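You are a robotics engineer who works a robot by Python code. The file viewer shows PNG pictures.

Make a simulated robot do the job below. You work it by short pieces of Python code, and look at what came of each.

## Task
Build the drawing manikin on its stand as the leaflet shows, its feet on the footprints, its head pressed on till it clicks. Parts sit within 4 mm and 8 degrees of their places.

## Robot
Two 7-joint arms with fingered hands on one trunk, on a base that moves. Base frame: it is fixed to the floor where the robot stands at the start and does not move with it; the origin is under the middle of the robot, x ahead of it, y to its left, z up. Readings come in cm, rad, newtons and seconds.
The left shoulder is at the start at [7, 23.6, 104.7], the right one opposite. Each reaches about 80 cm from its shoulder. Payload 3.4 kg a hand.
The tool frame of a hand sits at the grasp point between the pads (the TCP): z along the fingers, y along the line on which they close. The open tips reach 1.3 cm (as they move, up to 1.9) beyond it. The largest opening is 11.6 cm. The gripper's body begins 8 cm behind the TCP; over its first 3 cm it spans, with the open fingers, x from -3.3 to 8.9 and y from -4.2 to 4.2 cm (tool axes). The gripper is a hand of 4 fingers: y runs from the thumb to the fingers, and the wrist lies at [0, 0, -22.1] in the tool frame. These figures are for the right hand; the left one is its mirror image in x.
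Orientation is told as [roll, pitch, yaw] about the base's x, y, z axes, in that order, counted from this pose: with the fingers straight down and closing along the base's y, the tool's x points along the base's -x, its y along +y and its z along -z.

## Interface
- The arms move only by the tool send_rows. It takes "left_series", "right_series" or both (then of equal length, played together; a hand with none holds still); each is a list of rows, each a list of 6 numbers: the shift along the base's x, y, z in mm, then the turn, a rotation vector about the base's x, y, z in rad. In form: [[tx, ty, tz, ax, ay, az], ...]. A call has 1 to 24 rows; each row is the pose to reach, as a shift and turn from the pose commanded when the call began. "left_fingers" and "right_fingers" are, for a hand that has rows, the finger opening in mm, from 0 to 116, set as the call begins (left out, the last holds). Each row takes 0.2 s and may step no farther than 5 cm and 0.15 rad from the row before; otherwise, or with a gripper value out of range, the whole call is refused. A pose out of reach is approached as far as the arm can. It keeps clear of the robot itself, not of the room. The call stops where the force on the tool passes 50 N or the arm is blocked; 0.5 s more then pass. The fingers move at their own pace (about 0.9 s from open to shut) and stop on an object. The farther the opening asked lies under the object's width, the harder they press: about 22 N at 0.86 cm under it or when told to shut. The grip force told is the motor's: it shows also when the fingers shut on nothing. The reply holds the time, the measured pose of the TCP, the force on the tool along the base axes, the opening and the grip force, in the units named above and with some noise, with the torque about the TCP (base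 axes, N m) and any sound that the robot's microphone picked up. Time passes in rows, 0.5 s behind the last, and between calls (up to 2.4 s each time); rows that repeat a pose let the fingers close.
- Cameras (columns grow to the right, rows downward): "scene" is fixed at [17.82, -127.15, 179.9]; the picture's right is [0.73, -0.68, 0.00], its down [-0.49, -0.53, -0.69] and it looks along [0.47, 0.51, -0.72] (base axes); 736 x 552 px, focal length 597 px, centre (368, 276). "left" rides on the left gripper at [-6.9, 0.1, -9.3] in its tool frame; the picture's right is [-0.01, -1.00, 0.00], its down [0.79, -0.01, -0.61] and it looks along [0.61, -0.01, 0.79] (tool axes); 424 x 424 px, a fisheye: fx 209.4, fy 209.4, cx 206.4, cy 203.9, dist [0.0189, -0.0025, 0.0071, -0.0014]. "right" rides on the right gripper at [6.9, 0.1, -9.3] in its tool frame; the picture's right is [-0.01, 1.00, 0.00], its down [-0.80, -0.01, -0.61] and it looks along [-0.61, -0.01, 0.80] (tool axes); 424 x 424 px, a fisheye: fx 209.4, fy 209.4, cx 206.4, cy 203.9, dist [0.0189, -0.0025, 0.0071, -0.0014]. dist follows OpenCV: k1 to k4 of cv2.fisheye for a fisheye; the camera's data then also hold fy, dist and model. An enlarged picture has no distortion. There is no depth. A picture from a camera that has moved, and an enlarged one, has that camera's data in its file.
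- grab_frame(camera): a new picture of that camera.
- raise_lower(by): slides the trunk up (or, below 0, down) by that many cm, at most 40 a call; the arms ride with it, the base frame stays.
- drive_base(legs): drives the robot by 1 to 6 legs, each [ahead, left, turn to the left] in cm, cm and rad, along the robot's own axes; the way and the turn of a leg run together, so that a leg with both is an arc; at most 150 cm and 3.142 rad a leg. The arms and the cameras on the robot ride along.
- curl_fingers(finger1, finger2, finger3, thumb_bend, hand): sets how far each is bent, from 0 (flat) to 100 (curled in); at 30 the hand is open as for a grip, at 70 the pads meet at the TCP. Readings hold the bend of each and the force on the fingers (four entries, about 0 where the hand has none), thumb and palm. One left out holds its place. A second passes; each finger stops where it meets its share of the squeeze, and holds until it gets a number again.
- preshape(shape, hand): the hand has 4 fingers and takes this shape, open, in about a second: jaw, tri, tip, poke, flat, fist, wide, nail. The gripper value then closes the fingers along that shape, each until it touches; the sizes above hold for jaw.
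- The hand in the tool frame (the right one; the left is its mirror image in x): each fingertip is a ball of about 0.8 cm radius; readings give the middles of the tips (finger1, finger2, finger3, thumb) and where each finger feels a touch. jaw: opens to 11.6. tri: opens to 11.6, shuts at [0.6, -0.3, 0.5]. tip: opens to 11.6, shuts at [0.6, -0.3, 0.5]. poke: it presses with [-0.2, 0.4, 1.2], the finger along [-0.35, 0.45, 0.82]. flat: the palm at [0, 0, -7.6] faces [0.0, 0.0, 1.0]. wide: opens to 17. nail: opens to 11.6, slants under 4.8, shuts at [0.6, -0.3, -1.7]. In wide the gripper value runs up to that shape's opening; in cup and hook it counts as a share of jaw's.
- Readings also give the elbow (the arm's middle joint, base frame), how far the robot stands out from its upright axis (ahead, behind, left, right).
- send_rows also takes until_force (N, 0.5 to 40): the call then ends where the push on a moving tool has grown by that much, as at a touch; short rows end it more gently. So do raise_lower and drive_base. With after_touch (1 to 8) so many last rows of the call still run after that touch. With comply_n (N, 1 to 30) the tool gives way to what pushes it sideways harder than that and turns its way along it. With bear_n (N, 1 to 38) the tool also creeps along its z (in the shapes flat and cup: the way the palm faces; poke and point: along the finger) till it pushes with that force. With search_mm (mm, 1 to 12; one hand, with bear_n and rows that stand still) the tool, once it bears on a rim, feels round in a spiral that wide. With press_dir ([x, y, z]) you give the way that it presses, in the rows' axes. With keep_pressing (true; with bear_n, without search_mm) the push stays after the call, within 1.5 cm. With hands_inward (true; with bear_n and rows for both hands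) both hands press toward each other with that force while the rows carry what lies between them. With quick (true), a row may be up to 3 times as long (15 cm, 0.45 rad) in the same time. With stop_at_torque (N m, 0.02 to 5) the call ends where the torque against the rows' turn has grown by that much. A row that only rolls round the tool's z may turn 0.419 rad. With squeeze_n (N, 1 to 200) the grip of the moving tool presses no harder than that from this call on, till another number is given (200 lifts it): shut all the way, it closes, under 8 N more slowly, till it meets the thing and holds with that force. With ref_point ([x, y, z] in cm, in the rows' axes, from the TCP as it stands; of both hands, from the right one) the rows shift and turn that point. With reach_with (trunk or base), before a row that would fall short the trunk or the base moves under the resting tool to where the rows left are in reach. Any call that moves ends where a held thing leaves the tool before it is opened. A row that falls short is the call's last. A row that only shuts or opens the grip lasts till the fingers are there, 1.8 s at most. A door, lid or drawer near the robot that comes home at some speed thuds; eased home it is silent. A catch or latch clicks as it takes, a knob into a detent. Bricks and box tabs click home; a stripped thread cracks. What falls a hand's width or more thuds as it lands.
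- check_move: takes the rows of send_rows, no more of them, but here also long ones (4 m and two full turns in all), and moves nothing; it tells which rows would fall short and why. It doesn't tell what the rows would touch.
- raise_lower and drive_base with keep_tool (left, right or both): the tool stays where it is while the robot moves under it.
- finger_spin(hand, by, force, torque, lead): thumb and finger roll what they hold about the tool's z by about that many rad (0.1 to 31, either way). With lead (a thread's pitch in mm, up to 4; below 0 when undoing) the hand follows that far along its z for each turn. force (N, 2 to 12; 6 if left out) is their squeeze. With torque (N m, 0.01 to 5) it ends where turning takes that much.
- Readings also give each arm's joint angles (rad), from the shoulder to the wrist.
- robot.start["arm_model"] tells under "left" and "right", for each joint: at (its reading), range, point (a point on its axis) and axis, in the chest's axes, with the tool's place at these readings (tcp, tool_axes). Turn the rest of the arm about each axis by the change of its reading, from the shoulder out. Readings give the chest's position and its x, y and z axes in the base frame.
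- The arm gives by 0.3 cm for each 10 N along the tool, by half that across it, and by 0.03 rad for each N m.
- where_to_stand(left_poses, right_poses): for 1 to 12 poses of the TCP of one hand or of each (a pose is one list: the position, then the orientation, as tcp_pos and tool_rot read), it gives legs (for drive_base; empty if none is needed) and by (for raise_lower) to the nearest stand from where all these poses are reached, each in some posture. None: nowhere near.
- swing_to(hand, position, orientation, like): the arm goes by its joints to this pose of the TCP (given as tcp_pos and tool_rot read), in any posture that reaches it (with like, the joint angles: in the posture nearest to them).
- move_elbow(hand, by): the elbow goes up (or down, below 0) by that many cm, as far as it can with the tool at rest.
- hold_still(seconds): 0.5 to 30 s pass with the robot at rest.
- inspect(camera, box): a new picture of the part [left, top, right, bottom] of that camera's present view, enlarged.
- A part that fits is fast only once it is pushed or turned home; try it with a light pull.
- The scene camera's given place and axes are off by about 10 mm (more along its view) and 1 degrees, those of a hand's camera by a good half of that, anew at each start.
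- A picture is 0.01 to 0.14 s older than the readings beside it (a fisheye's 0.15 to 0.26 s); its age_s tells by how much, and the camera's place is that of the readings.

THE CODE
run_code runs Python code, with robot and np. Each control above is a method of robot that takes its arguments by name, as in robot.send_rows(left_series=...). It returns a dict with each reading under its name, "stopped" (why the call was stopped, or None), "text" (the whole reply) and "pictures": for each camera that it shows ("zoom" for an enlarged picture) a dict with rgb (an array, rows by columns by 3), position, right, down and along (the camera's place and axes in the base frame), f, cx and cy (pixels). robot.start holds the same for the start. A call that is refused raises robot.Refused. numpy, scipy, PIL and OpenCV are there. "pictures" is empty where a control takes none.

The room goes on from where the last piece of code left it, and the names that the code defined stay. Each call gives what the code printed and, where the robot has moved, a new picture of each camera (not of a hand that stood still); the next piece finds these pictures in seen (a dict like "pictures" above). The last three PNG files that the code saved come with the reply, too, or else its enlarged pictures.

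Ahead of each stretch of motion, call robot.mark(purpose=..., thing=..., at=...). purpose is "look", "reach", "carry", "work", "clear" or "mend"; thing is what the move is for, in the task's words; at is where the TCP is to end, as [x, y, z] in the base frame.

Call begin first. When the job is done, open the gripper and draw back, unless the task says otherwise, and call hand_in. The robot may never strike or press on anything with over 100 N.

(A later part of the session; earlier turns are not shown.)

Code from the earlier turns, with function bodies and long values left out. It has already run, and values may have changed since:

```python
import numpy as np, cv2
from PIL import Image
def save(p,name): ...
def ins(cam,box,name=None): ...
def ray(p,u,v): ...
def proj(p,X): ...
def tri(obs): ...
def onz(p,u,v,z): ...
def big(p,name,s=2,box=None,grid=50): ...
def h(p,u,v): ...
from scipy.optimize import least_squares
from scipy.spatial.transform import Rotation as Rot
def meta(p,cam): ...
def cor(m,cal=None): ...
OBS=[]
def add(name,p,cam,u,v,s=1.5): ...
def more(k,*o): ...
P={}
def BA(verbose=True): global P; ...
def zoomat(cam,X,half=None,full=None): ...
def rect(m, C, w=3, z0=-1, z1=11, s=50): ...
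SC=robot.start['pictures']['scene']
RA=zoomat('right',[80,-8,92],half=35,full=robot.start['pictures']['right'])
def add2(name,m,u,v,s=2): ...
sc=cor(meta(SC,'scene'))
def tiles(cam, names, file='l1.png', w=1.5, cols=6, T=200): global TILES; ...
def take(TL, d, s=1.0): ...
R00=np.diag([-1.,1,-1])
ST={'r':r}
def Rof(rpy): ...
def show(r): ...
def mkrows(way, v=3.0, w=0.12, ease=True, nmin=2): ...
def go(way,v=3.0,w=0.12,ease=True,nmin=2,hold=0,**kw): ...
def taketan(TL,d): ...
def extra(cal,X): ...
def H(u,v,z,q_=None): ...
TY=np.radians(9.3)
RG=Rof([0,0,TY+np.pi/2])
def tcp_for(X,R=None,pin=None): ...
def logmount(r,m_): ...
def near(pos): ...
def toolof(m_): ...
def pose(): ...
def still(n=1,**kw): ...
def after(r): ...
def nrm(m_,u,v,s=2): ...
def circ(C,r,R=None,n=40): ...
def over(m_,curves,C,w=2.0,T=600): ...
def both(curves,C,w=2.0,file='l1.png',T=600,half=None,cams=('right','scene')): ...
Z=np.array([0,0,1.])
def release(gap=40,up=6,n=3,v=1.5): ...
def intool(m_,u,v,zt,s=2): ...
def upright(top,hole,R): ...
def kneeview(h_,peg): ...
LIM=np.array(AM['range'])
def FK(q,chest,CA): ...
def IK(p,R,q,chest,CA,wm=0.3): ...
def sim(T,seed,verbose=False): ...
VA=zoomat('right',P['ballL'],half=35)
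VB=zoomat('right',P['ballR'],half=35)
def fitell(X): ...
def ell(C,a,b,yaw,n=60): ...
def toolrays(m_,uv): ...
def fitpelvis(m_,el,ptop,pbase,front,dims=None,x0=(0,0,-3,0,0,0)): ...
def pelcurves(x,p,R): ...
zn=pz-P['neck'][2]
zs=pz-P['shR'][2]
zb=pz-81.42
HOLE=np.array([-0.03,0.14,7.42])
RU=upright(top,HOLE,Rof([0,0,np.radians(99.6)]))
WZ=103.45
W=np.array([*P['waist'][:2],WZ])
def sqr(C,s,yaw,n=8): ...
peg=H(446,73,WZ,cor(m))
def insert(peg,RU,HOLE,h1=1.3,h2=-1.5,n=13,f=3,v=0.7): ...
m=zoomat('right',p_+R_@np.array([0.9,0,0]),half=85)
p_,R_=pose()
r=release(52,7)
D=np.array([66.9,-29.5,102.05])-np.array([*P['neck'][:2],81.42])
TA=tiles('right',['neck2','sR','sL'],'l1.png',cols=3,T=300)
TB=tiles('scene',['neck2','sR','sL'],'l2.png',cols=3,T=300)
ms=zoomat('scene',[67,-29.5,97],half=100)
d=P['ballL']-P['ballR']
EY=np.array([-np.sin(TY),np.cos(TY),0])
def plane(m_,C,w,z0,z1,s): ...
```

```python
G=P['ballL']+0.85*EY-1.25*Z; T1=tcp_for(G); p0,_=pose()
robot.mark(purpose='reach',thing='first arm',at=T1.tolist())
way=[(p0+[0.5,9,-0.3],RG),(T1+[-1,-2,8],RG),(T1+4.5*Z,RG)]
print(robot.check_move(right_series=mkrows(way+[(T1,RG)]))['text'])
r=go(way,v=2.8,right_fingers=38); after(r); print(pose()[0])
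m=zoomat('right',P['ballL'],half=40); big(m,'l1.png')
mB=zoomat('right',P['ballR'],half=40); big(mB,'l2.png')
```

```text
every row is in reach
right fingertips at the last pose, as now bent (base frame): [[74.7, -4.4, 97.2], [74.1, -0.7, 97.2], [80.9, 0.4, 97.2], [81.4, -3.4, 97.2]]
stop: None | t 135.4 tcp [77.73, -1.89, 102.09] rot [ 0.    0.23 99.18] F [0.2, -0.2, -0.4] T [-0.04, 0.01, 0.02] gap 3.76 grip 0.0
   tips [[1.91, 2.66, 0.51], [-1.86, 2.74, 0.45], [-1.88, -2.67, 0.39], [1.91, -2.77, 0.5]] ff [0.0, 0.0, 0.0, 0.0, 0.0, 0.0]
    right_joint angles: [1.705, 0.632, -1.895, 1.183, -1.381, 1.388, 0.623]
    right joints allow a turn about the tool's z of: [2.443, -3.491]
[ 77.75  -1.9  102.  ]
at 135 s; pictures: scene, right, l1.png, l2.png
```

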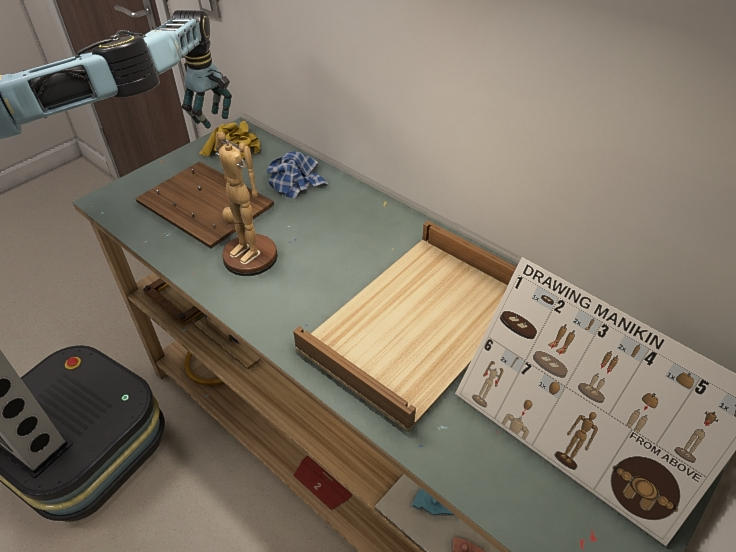

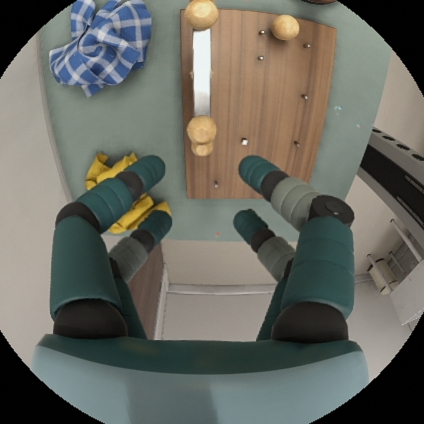

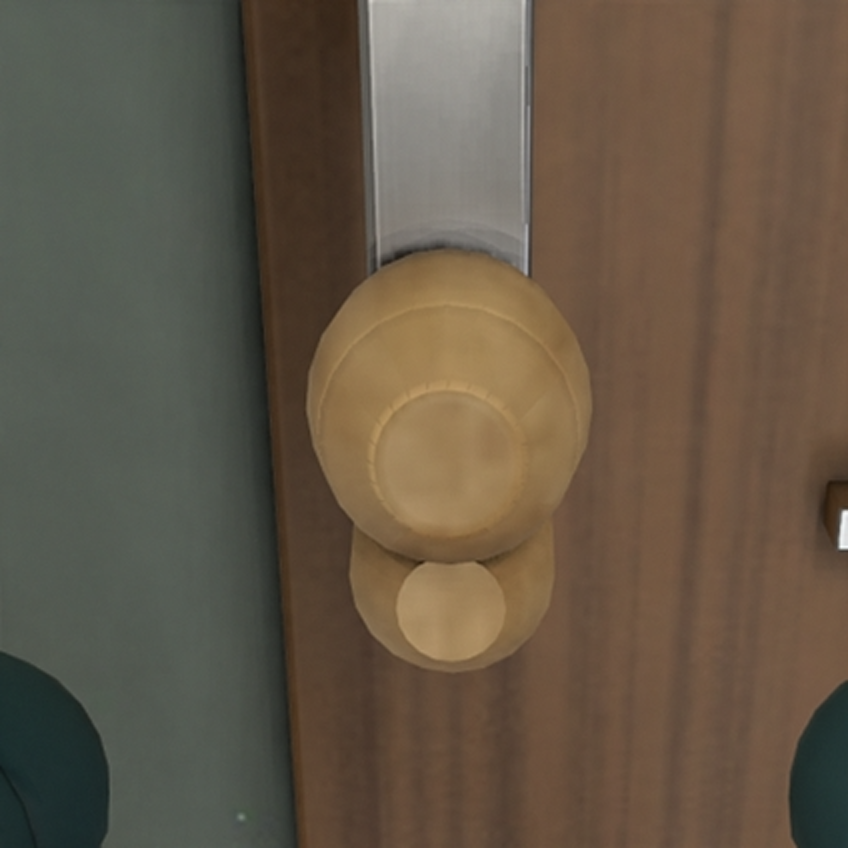

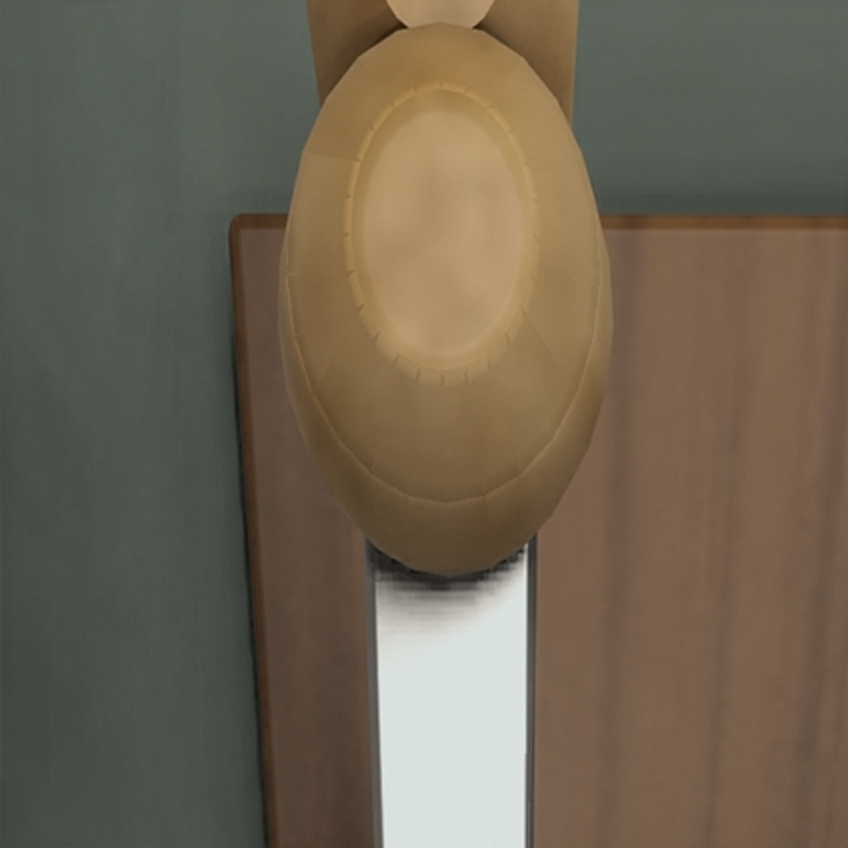

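```python
q=cor(m); bL=H(448,462,98.5,q); uL=H(451,611,98.1,q); print(bL,uL,np.linalg.norm((uL-bL)[:2]),np.degrees(np.arctan2(*(uL-bL)[[1,0]])), H(442,232,98.5,cor(mB)))
G=bL+0.83*EY-1.25*Z; T1=tcp_for(G,RG,[1.9,0.05,0.45])
r=go([(T1,RG)],v=1.2); after(r); print(pose()[0],T1)
m0=zoomat('right',G,half=50); big(m0,'l1.png')
r=still(5,right_fingers=0,squeeze_n=12); after(r)
mref=zoomat('right',G,half=50); big(mref,'l2.png')
```

```text
[78.14 -4.71 98.5 ] [77.95 -3.52 98.1 ] 1.2049674410900038 99.35773090346942 [ 79.43 -12.48  98.5 ]
stop: None | t 136.7 tcp [77.77, -1.98, 97.8] rot [ 0.    0.23 99.18] F [-0.1, -0.2, 0.0] T [-0.01, 0.01, 0.0] gap 3.76 grip 0.1
   tips [[1.91, 2.66, 0.51], [-1.86, 2.74, 0.45], [-1.88, -2.67, 0.39], [1.91, -2.77, 0.5]] ff [0.0, 0.0, 0.1, 0.1, 0.0, 0.0]
    right_joint angles: [1.628, 0.62, -1.909, 1.159, -1.407, 1.311, 0.62]
    right joints allow a turn about the tool's z of: [2.443, -3.491]
[77.67 -2.05 97.86] [77.75 -2.01 97.7 ]
stop: None | t 139.2 tcp [77.76, -1.98, 97.8] rot [ 0.    0.23 99.18] F [-0.6, 0.9, -0.1] T [0.01, -0.02, -0.04] gap 0.91 grip 9.9
   tips [[1.79, 1.39, 0.38], [-1.94, 0.44, 0.47], [-1.88, -0.7, 0.36], [1.86, -1.41, 0.49]] ff [7.7, 0.0, 0.0, 0.0, 7.8, 0.1]
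    right_mean force: [0.24, 0.22, -0.08]
    right_touch: [[1.95, 0.8, 0.45], -, -, [1.87, -0.84, 0.44]]
    right_joint angles: [1.628, 0.62, -1.909, 1.161, -1.407, 1.309, 0.62]
    right joints allow a turn about the tool's z of: [2.443, -3.491]
at 139 s; pictures: scene, right, l1.png, l2.png
```

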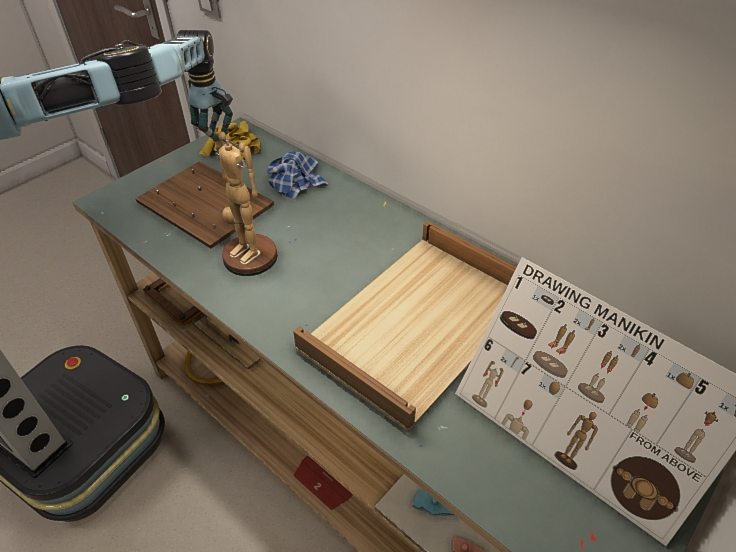

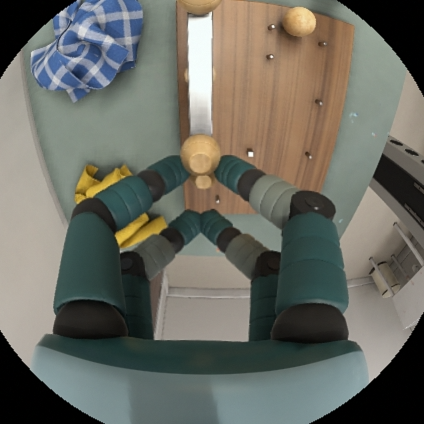

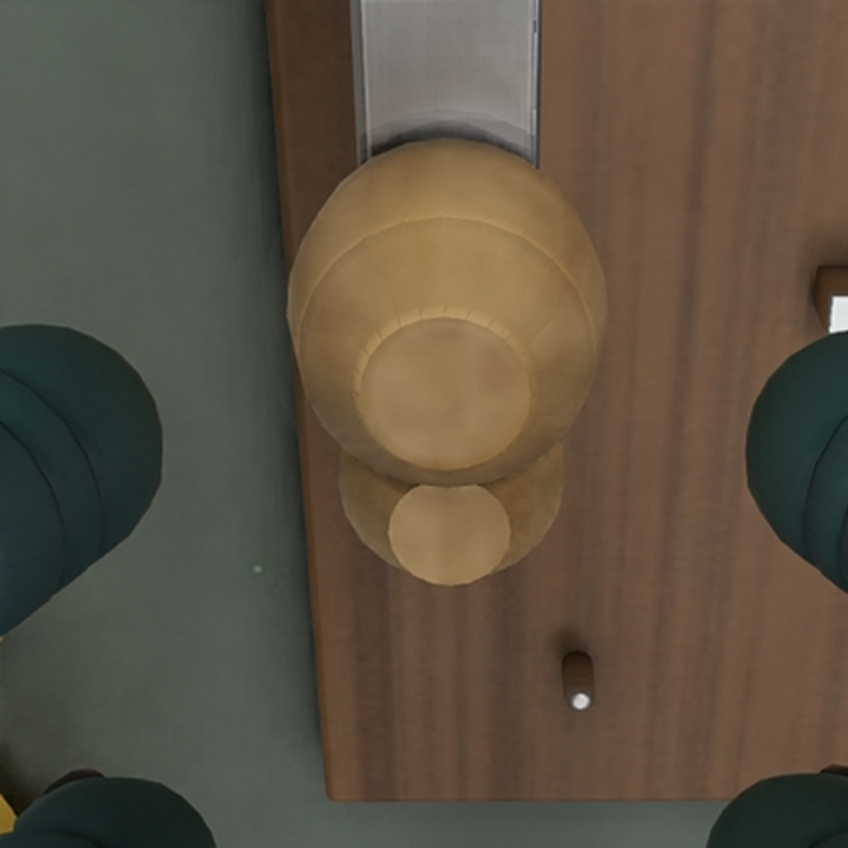

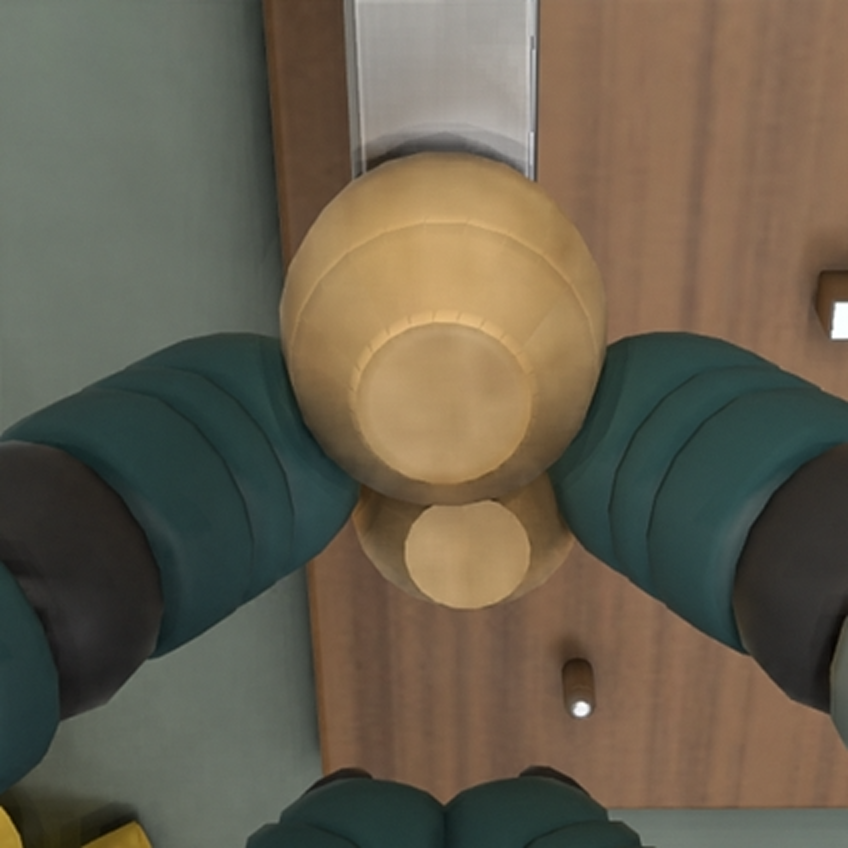

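```python
p0,R0_=pose()
robot.mark(purpose='carry',thing='first arm',at=[65.9,-22.9,109.6])
r=go([(p0+[0,0,3.0],R0_)],v=0.6,until_force=5); after(r)
p_,R_=pose(); print(p_)
m=zoomat('right',G+3*Z,half=50); big(m,'l1.png')
ms=zoomat('scene',G-5*Z); save(ms,'l2.png')
mL=zoomat('left',G-4*Z); big(mL,'l3.png')
```

```text
stop: None | t 141.0 tcp [77.81, -2.05, 100.89] rot [-0.11  0.23 99.18] F [0.7, 0.3, 0.5] T [0.0, 0.03, 0.01] gap 0.77 grip 6.3
   tips [[1.9, 1.17, 0.36], [-1.94, 0.44, 0.47], [-1.87, -0.81, 0.47], [1.85, -1.3, 0.47]] ff [4.6, 0.0, 0.0, 0.0, 5.6, 0.0]
    right_touch: [[1.87, 0.67, 0.58], -, -, [1.99, -0.91, 0.35]]
    right_joint angles: [1.677, 0.635, -1.892, 1.183, -1.396, 1.365, 0.625]
    right joints allow a turn about the tool's z of: [2.443, -3.491]
[ 77.77  -2.02 100.69]
at 141 s; pictures: scene, right, l1.png, l2.png, l3.png
```

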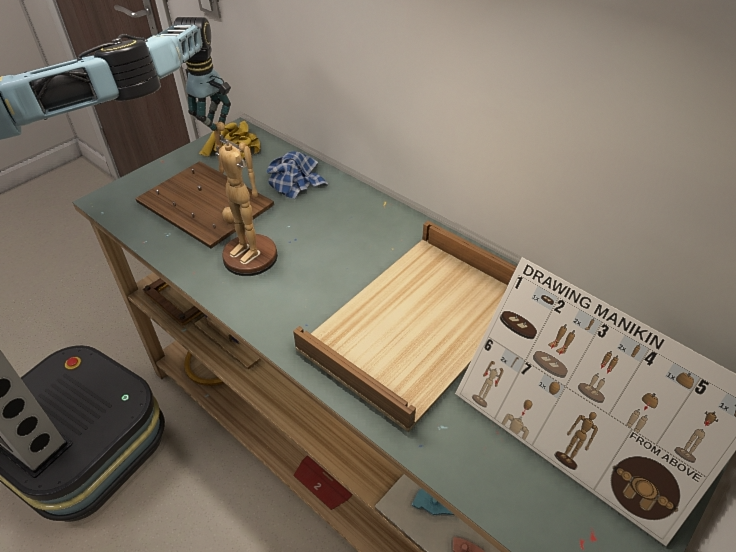

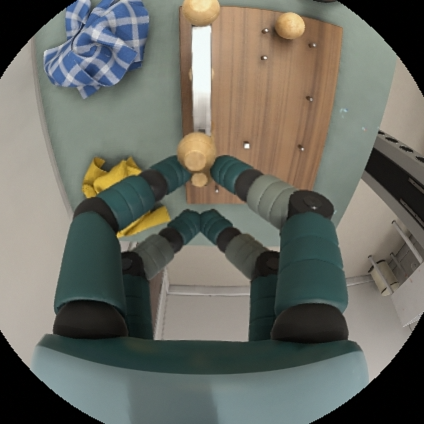

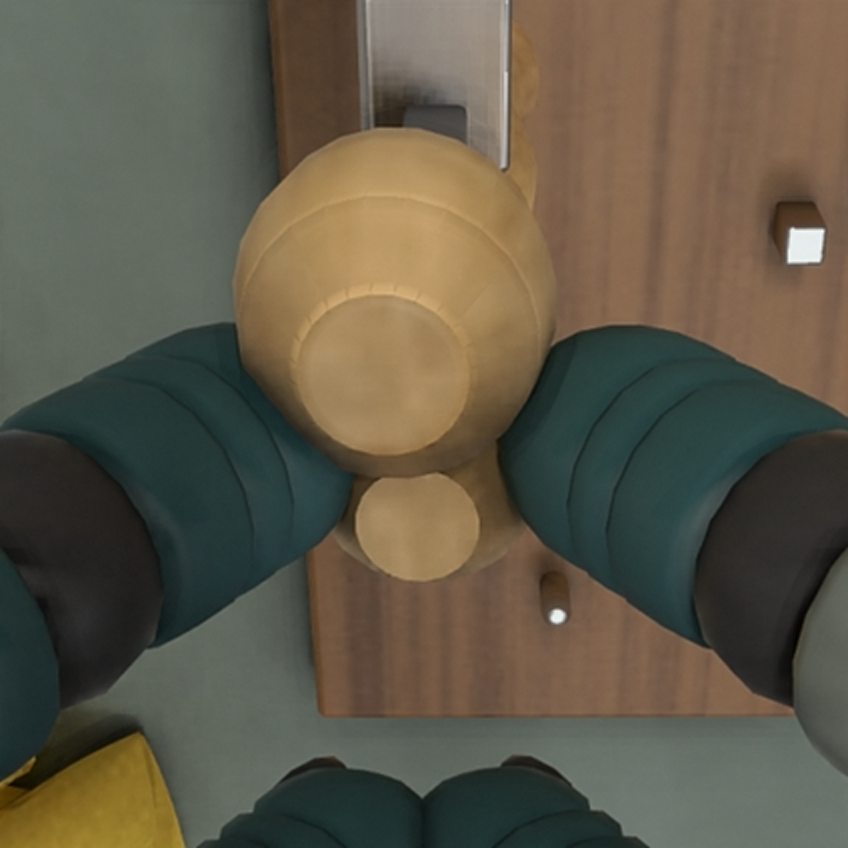

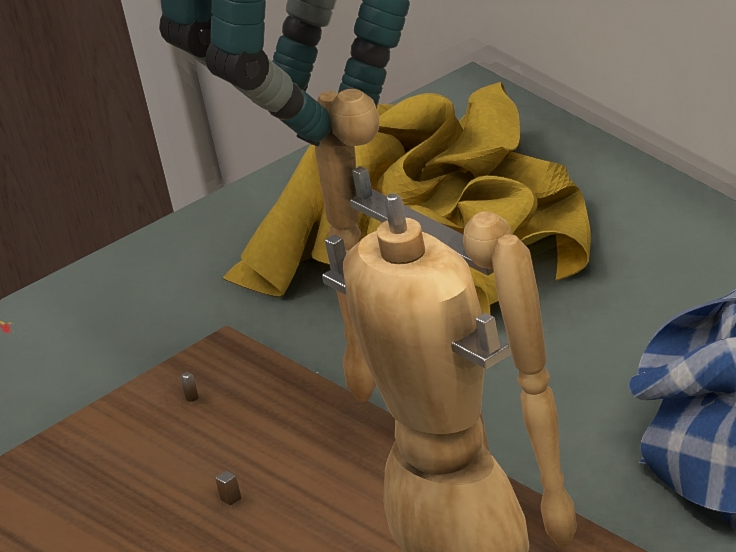

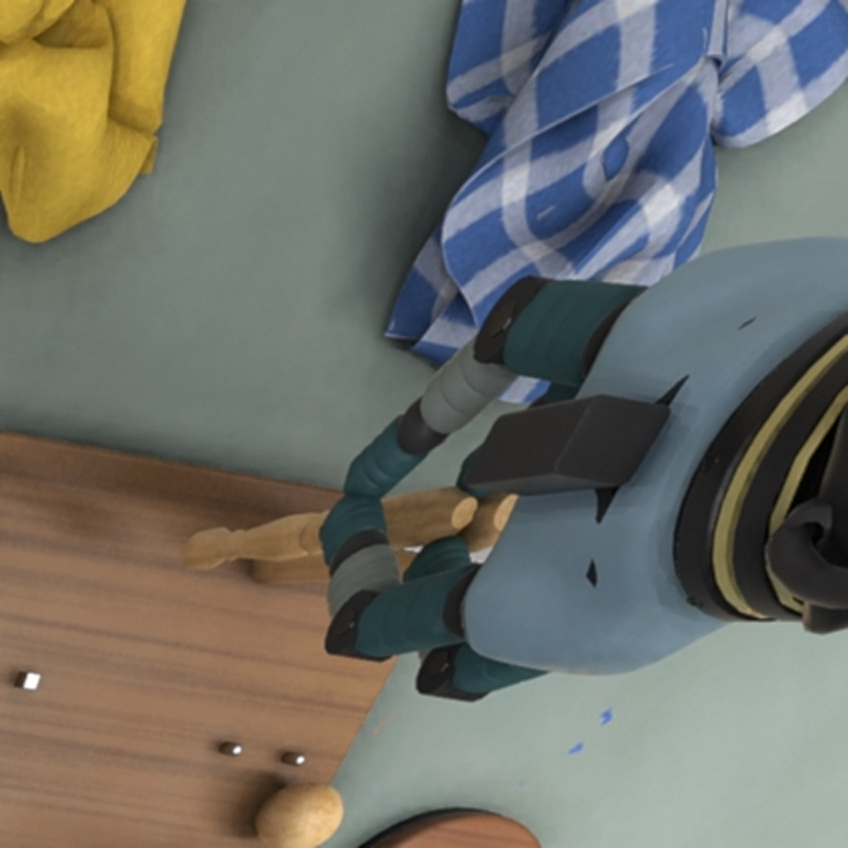

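```python
# arm frame: origin at the middle of the ball's top, x front-back, y outward (to the limb), z up
AU=np.array([0,1.22,-0.4]); AE=np.array([0,1.5,-15.9])
def fitarm(m_,hand,others,Rnom,x0):
    # hand: dict of pixels in the hand camera (2x picture); others: list of (view, point, u, v)
    p,R=toolof(m_); q=cor(m_)
    def f(x):
        Ra=Rot.from_rotvec(x[3:6]).as_matrix()@Rnom; C=x[:3]; out=[]
        def dist(v_,X,u,v): o,d=ray(v_,u,v); return np.cross(X-o,d)
        for k,pt in (('B',np.zeros(3)),('U',AU)): out+=list(dist(q,C+Ra@pt,*(np.array(hand[k])/2-.25))/0.015)
        for uv in hand.get('ball',[]): out.append((np.linalg.norm(dist(q,C+Ra@[0,0,-0.98],*(np.array(uv)/2-.25)))-ST['rball'])/0.015)
        for uv in hand.get('egg',[]): out.append((np.linalg.norm(dist(q,C+Ra@[0,1.5,-14.4],*(np.array(uv)/2-.25)))-0.7)/0.06)
        for v_,pt,u,v in others: out+=list(dist(cor(v_),C+Ra@pt+(x[6:9] if v_['cam']=='scene' else x[9:12]),u,v)/0.06)
        return np.r_[out,x[6:9]/0.15,x[9:12]/0.4,x[3:6]/0.3,(x[2]-x0[2])/0.3]
    s=least_squares(f,np.r_[x0,np.zeros(9)]); x=s.x; Ra=Rot.from_rotvec(x[3:6]).as_matrix()@Rnom
    print('C',x[:3],'rot',np.degrees(x[3:6]),'offs',x[6:],'maxres',np.abs(s.fun).max().round(1),'in tool',R.T@(x[:3]-p))
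    return R.T@(x[:3]-p),R.T@Ra
RAL=Rot.from_euler('z',TY).as_matrix()
q=cor(m0); c0=H(444,394,98.5,q)
ST['rball']=np.mean([np.linalg.norm(np.cross(c0-0.98*Z-ray(q,u/2-.25,v/2-.25)[0],ray(q,u/2-.25,v/2-.25)[1])) for u,v in [(287,312),(608,312)]]); print(ST['rball'],H(450,534,98.1,q)-c0)
fitarm(m0,dict(B=(444,394),U=(450,534),ball=[(287,312),(608,312)]),[],RAL,c0)
CA_,RA_=fitarm(m,dict(B=(382,373),U=(417,526),ball=[(233,295),(556,300)],egg=[(540,72)]),[(ms,np.zeros(3),350,95),(ms,AU,327,97),(ms,AE,364,401),(mL,AU,463/2,513/2),(mL,AE,184/2,553/2)],RAL,c0+2.9*Z)
```

```text
1.0113002090667447 [-0.2   1.15 -0.4 ]
C [78.04 -4.85 98.46] rot [-2.54 -0.    0.37] offs [0. 0. 0. 0. 0. 0.] maxres 0.1 in tool [ 2.82  0.08 -0.59]
C [ 78.41  -4.87 101.32] rot [2.77 2.39 7.7 ] offs [-0.09  0.02 -0.01 -0.01 -0.02  0.03] maxres 0.9 in tool [ 2.92 -0.17 -0.62]
at 141 s; pictures: none, as the robot has not moved
```

```python
AU=np.array([0,1.17,-0.4]); SOCK=np.array([0,0,-1.97])
RA0=Rot.from_euler('z',np.radians(9.0)).as_matrix()
RU=RA0@RA_.T; HOLE=CA_+RA_@SOCK; print(HOLE,np.degrees(Rot.from_matrix(RU@R00.T).as_euler('xyz')))
T2=tcp_for(P['sL']+1.6*EY+1.5*Z,RU,HOLE); p0,R0_=pose()
way=[(p0+[-0.5,1.0,1.5],R0_),(p0+[-6,0.5,6],RU),(T2+[0,8,0],RU),(T2,RU)]
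print(robot.check_move(right_series=mkrows(way,v=1.9))['text'])
r=go(way,v=1.9); after(r)
p_,R_=pose(); h_=p_+R_@HOLE; print(p_,T2,'hole',h_)
m=zoomat('right',h_,half=50); big(m,'l1.png')
ms=zoomat('scene',h_-6*Z,half=70); save(ms,'l2.png')
mL=zoomat('left',h_-6*Z); big(mL,'l3.png')
```

```text
[ 2.81 -0.09  1.35] [-2.22  3.13 91.23]
every row is in reach
right fingertips at the last pose, as now bent (base frame): [[64.7, -23.2, 112.0], [65.4, -19.4, 111.8], [66.6, -19.4, 111.9], [67.2, -23.1, 112.1]]
stop: stopped in row 19 (right hand): the held thing left the tool; the commanded pose is now the measured one | t 145.1 tcp [65.85, -18.09, 112.35] rot [-2.06  3.04 91.21] F [-0.6, 0.3, -0.5] T [-0.02, 0.0, -0.01] gap 0.0 grip 4.8
   tips [[1.99, 0.61, 0.43], [-1.97, 0.77, 0.46], [-1.91, -0.74, 0.56], [1.91, -0.79, 0.51]] ff [0.0, 0.1, 0.1, 0.0, 0.0, 0.1]
    right_joint angles: [2.044, 1.36, -1.859, 1.92, -1.485, 1.716, 0.792]
    right joints allow a turn about the tool's z of: [2.094, -3.665]
    heard: thud, thud
    stopped in row 19 (right hand): the held thing left the tool; the commanded pose is now the measured one
[ 66.01 -17.94 112.24] [ 65.88 -21.15 112.27] hole [ 66.22 -20.82 111.04]
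at 145 s; pictures: scene, right, l1.png, l2.png, l3.png
```

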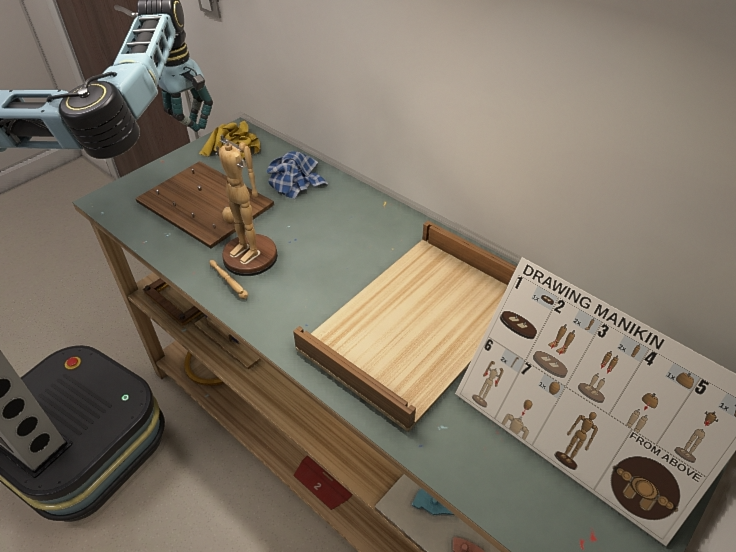

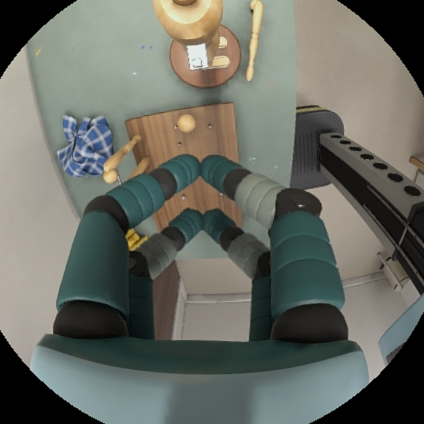

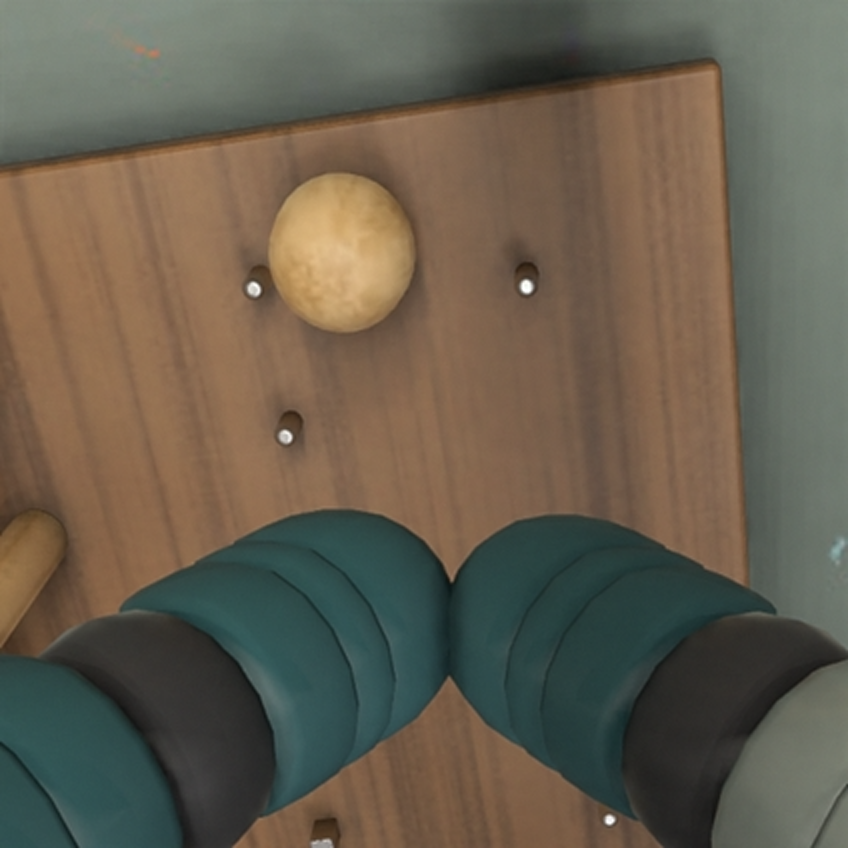

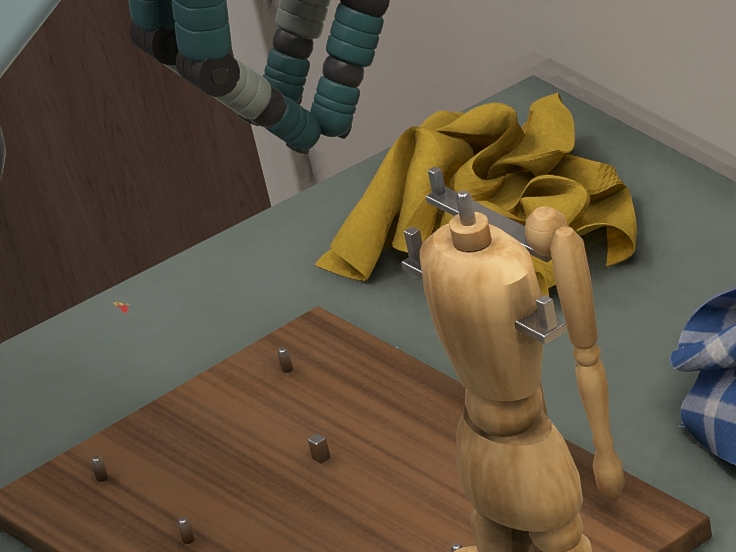

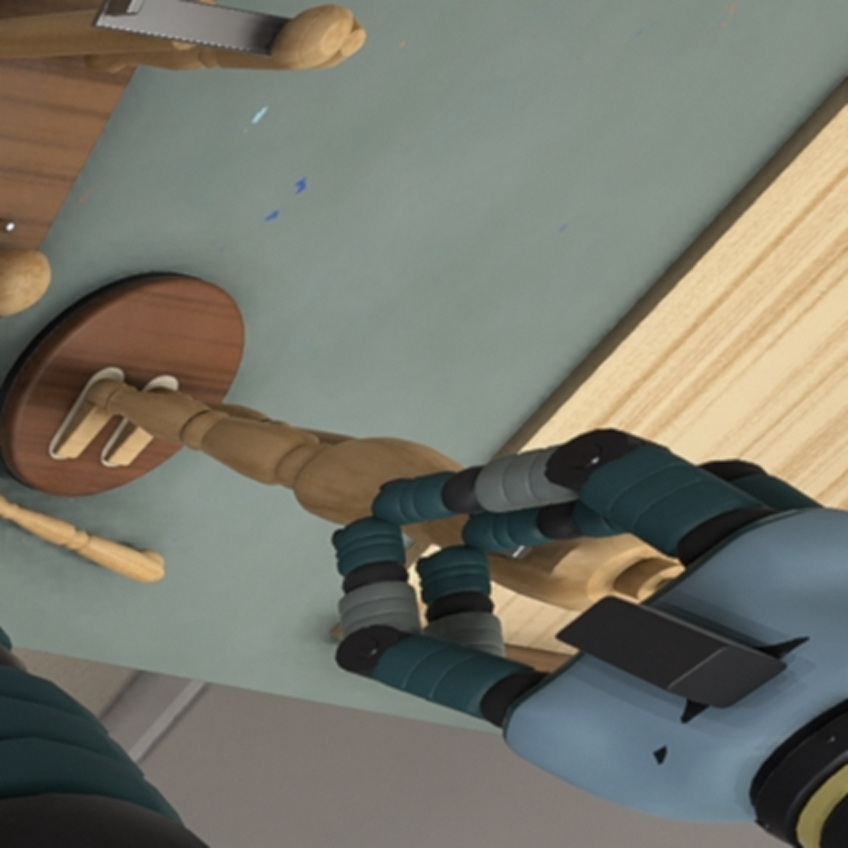

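```python
ms=ins('scene',[195,245,265,310]); ms=dict(meta(ms,'scene'),rgb=np.asarray(ms['rgb']).astype(np.uint8)); save(ms,'l1.png')
mr=ins('right',[212,0,297,85]); mr=dict(meta(mr,'right'),rgb=np.asarray(mr['rgb']).astype(np.uint8)); big(mr,'l2.png')
mL=zoomat('left',[58,-30,81]); big(mL,'l3.png')
```

```text
at 145 s; pictures: l1.png, l2.png, l3.png
```

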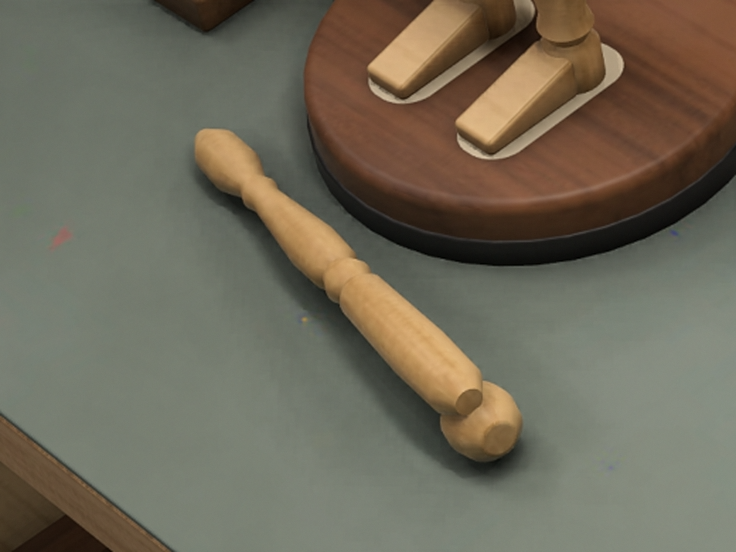

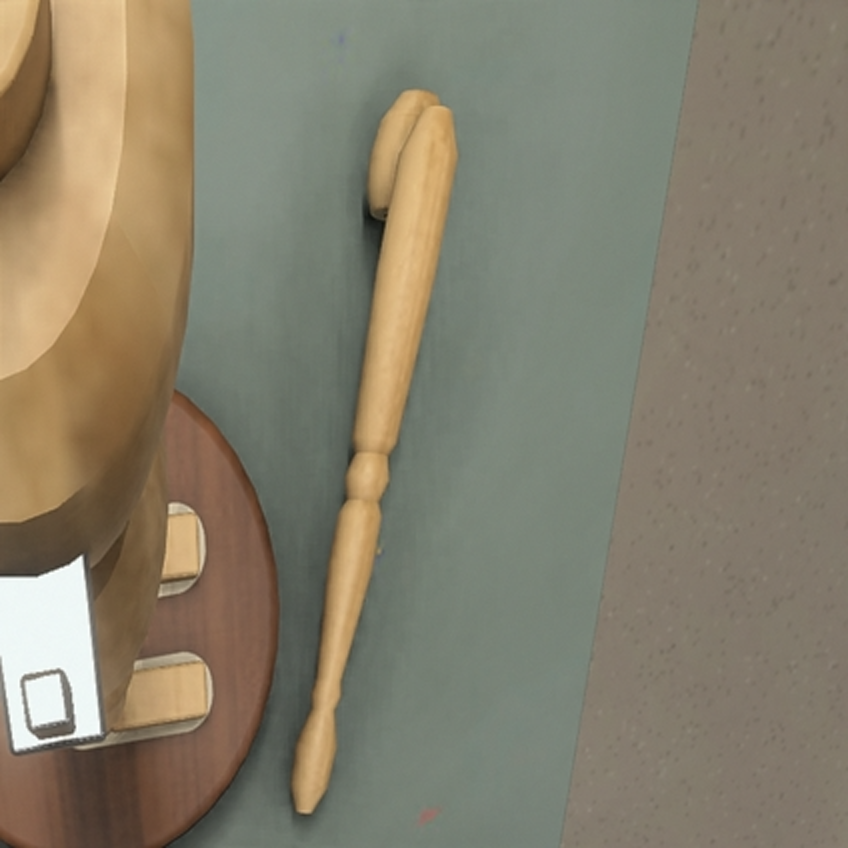

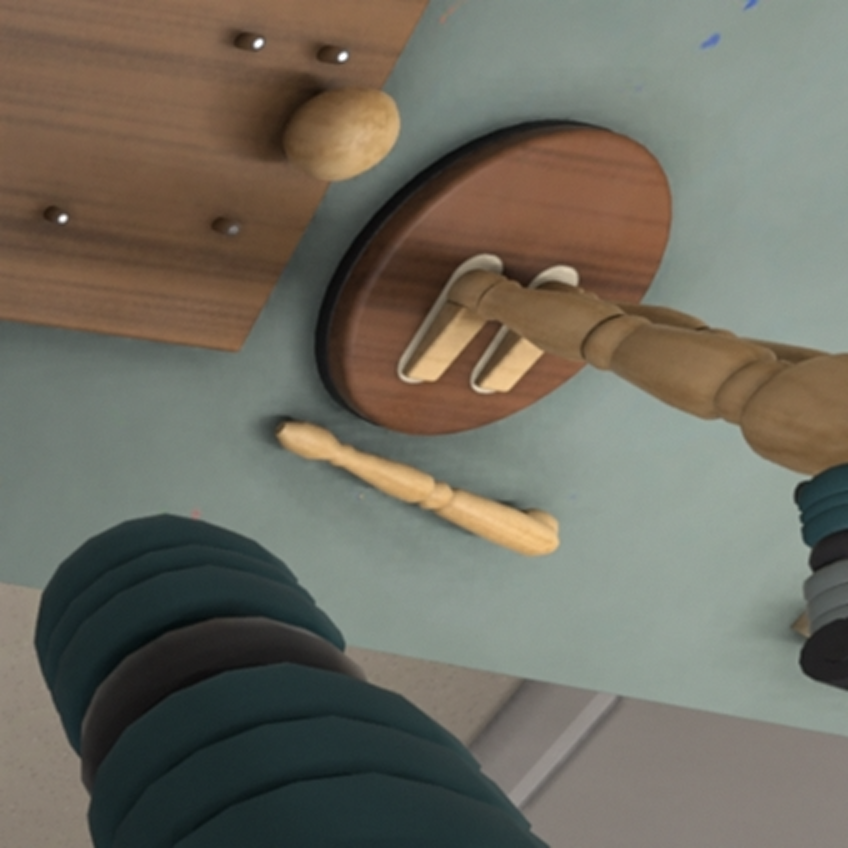

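```python
def h2(m_,u,v): return (cor(m_),u/2-.25,v/2-.25)
cs=cor(ms)
B_=tri([(cs,499,439),h2(mr,420,93)]); U_=tri([(cs,468,402),h2(mr,438,109),h2(mL,553,541)]); E_=tri([(cs,206,137),h2(mr,303,810),h2(mL,281,433)])
El=tri([(cs,347,281),h2(mr,367,477),h2(mL,436,496)]); Bc=tri([(cs,481,421),h2(mr,405,157)])
print('B',B_,'\nU',U_,'\nE',E_,'\nelbow',El,'\nball c',Bc)
print('table z',P['blue'][2],P['cyan'][2])
ax=U_[0]-E_[0]; ax/=np.linalg.norm(ax); o=U_[0]-B_[0]; o-=ax*(o@ax); print(ax,o,np.linalg.norm(o))
ch=np.array(r['chest position']); CA=np.array(r['chest axes']).T; qn=np.array(r['right_joint angles'])
def Rxz(x,z): x=np.array(x,float); z=np.array(z,float); z/=np.linalg.norm(z); x-=z*(x@z); x/=np.linalg.norm(x); return np.stack([x,np.cross(z,x),z],1)
Rpick=Rxz(ax,-np.cross(np.cross(ax,Z),ax)); print(np.degrees(Rot.from_matrix(Rpick@R00.T).as_euler('xyz')))
qp,e,mg=IK(np.array([57.3,-35,82.7]),Rpick,qn,ch,CA); print('pick',qp,e,mg)
for yawoff in (0,15):
  for dz in (0,-10):
    zdir=Rot.from_euler('z',np.radians(yawoff)).as_matrix()@(-EY)
    for seed in (qp,np.array([1.5,0.5,-1.5,1.7,-2.6,1.8,0.]),np.array([2.2,0.8,-2.3,1.7,-2.3,1.8,-0.5])):
        q_,e,mg=IK(np.array([66.1,-24,107.5]),Rxz(Z,zdir),seed,ch+dz*Z,CA); print('place',yawoff,dz,q_,round(e,2),round(mg,2),FK(q_,ch+dz*Z,CA)[2][3])
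```

```text
B (array([ 58.3 , -40.85,  81.18]), [0.1, 0.1]) 
U (array([ 58.22, -40.35,  82.68]), [0.44, 0.31, 0.65]) 
E (array([ 58.99, -25.14,  81.01]), [0.28, 0.32, 0.33]) 
elbow (array([ 58.53, -33.69,  82.  ]), [0.39, 0.33, 0.5]) 
ball c (array([ 58.42, -39.83,  80.99]), [0.12, 0.12])
table z 79.92077495639852 79.92079727630893
[-0.05 -0.99  0.11] [-0.1   0.18  1.54] 1.55598823146393
[ 0.    6.28 87.08]
pick [ 1.53  1.61 -2.27  1.75 -1.85  0.9   0.59] 4.008413306591566e-11 0.29999999996670246
place 0 0 [ 1.82  0.54 -2.57  1.63 -1.99  2.01  1.14] 6.04 0.0 [ 54.52 -19.79 130.78]
place 0 0 [ 1.82  0.54 -2.57  1.63 -1.99  2.01  1.14] 6.04 0.0 [ 54.52 -19.79 130.78]
place 0 0 [ 1.82  0.54 -2.57  1.63 -1.99  2.01  1.14] 6.04 0.0 [ 54.52 -19.79 130.78]
place 0 -10 [ 2.14  0.59 -2.57  1.74 -1.97  2.01  0.92] 9.22 0.0 [ 52.06 -21.74 127.61]
place 0 -10 [ 2.14  0.59 -2.57  1.74 -1.97  2.01  0.92] 9.22 0.0 [ 52.06 -21.74 127.61]
place 0 -10 [ 2.14  0.59 -2.57  1.74 -1.97  2.01  0.92] 9.22 0.0 [ 52.06 -21.74 127.61]
place 15 0 [ 1.86  0.66 -2.57  1.85 -2.28  2.01  1.1 ] 6.05 0.0 [ 53.51 -23.03 131.23]
place 15 0 [ 1.86  0.66 -2.57  1.85 -2.28  2.01  1.1 ] 6.05 0.0 [ 53.51 -23.03 131.23]
place 15 0 [ 1.86  0.66 -2.57  1.85 -2.28  2.01  1.1 ] 6.05 0.0 [ 53.51 -23.03 131.23]
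place 15 -10 [ 2.22  0.73 -2.57  1.99 -2.23  2.01  0.85] 8.06 0.0 [ 50.35 -25.43 127.98]
place 15 -10 [ 2.22  0.73 -2.57  1.99 -2.23  2.01  0.85] 8.06 0.0 [ 50.35 -25.43 127.98]
place 15 -10 [ 2.22  0.73 -2.57  1.99 -2.23  2.01  0.85] 8.06 0.0 [ 50.35 -25.43 127.98]
at 145 s; pictures: none, as the robot has not moved
```

```python
rng=np.random.default_rng(0)
def search(p,R,dz,n=14,dxy=(0,0)):
    out=[]
    for i in range(n):
        q_,e,mg=IK(np.array(p,float),R,rng.uniform(LIM[:,0],LIM[:,1]),ch+np.r_[dxy,dz],CA)
        if e<0.05 and not any(np.abs(q_-a[0]).max()<0.35 for a in out): out.append((q_,mg,FK(q_,ch+np.r_[dxy,dz],CA)[2][3]))
    return out
for dz in (0,-15):
    for yawoff in (0,15):
        zdir=Rot.from_euler('z',np.radians(yawoff)).as_matrix()@(-EY)
        for a in search([66.1,-24,107.5],Rxz(Z,zdir),dz,10): print('level',dz,yawoff,a[0],round(a[1],2),a[2])
for lean in (30,45,60):
    c,s=np.cos(np.radians(lean)),np.sin(np.radians(lean))
    q_,e,mg=IK(np.array([66.1,-23,107.5]),Rxz(-EY,-c*Z-s*EY),qn,ch,CA); print('lean',lean,q_,round(e,2),round(mg,2))
    Rp=Rxz(ax,-c*ax-s*Rxz(Z,ax)[:,0]); q_,e,mg=IK(np.array([58.3,-37,83.7]),Rp,qp,ch,CA); print('   pick',q_,round(e,2),round(mg,2),FK(q_,ch,CA)[2][5])
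```

```text
level 0 0 [ 0.15 -0.03 -0.04  1.75  1.5   1.71 -0.33] 0.3 [ 34.26 -11.15 100.43]
level 0 15 [-0.04  0.14 -0.14  1.99 -1.45 -1.6   2.79] 0.21 [ 30.38 -16.57  99.8 ]
level 0 15 [-0.03  0.24 -0.2   1.99  1.77  1.7  -0.33] 0.31 [ 31.51 -18.92 100.27]
level -15 0 [ 0.39 -0.1  -0.01  1.97 -1.74 -1.61  2.35] 0.3 [39.74 -7.69 88.  ]
level -15 15 [ 0.25  0.2  -0.15  2.21 -1.38 -1.71  2.29] 0.3 [ 38.38 -16.15  86.73]
level -15 15 [ 0.23 -0.01 -0.06  2.21  1.64  1.51 -0.88] 0.3 [ 36.47 -10.88  86.09]
lean 30 [ 2.18  1.2  -2.28  1.99 -1.79  1.75  0.8 ] 0.0 0.26
   pick [ 0.64  1.02 -2.27  0.2   0.51  1.71 -1.04] 0.7 0.17 [ 56.94 -54.27  97.29]
lean 45 [ 2.12  1.03 -2.34  1.99 -1.88  1.85  0.95] 0.0 0.15
   pick [ 1.15  1.4  -2.25  0.93 -0.13  1.17 -0.89] 0.0 0.32 [ 57.59 -50.83 100.97]
lean 60 [ 2.05  0.84 -2.42  1.94 -1.92  1.95  1.08] 0.0 0.06
   pick [ 1.37  1.59 -2.21  1.29 -0.73  0.9  -0.47] 0.0 0.36 [ 57.84 -45.9  103.97]
at 145 s; pictures: none, as the robot has not moved
```

```python
U0=tri([(cs,468,402),h2(mr,438,109)]); E0=tri([(cs,206,137),h2(mr,303,810)]); print(U0,E0,np.linalg.norm(U0[0]-E0[0]))
print('board corner',onz(sc,297,347,80),onz(cor(meta(SC,'scene')),297,347,80),onz(cor(meta(SC,'scene')),427,241,80))
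ax=U0[0]-E0[0]; ax/=np.linalg.norm(ax); out=Rxz(Z,ax)[:,0]
c=s=np.sqrt(.5); Rp=Rxz(ax,-c*ax-s*out); print(np.degrees(Rot.from_matrix(Rp@R00.T).as_euler('xyz')))
G=U0[0]-3.0*ax; T1=tcp_for(G,Rp,[1.9,0.03,0.45]); print(G,T1)
robot.mark(purpose='mend',thing='fallen arm',at=T1.tolist())
p0,R0_=pose(); Rm=Rot.from_rotvec(0.5*Rot.from_matrix(Rp@R0_.T).as_rotvec()).as_matrix()@R0_
pre=T1-Rp[:,2]*4.5
way=[([58,-17.5,109],R0_),([55.5,-26,101],Rm),(pre+[-1.5,0,4],Rp),(pre,Rp)]
t=robot.check_move(right_series=mkrows(way+[(T1,Rp)]))['text']; print(t)
if t.startswith('every'):
    r=go(way,v=2.6,right_fingers=34); after(r); print(pose()[0],pre)
    m=zoomat('right',G,half=60); big(m,'l1.png')
```

```text
(array([ 57.98, -40.16,  82.29]), [0.08, 0.08]) (array([ 58.96, -24.82,  80.45]), [0.03, 0.03]) 15.480131414922374
board corner [ 59.03 -59.78  80.  ] [ 58.61 -59.2   80.  ] [102.97 -54.36  80.  ]
[  0.   -38.18  86.31]
[ 58.17 -37.19  81.93] [ 58.28 -35.98  83.46]
every row is in reach
right fingertips at the last pose, as now bent (base frame): [[57.4, -37.3, 81.9], [57.5, -34.3, 84.3], [58.8, -34.4, 84.3], [58.7, -37.4, 81.9]]
stop: None | t 149.6 tcp [58.01, -38.86, 87.06] rot [  0.29 -38.39  86.17] F [-0.2, -0.1, 0.8] T [-0.02, 0.0, 0.0] gap 3.25 grip 0.0
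   tips [[1.89, 2.48, 0.42], [-1.87, 2.48, 0.4], [-1.88, -2.46, 0.49], [1.89, -2.49, 0.54]] ff [0.1, 0.1, 0.0, 0.1, 0.0, 0.1]
    right_joint angles: [1.578, 1.494, -2.58, 0.995, -0.234, 1.21, -0.826]
    right joints allow a turn about the tool's z of: [3.84, -2.094]
[ 58.13 -38.93  86.91] [ 58.1  -38.75  87.  ]
at 150 s; pictures: scene, right, l1.png
```

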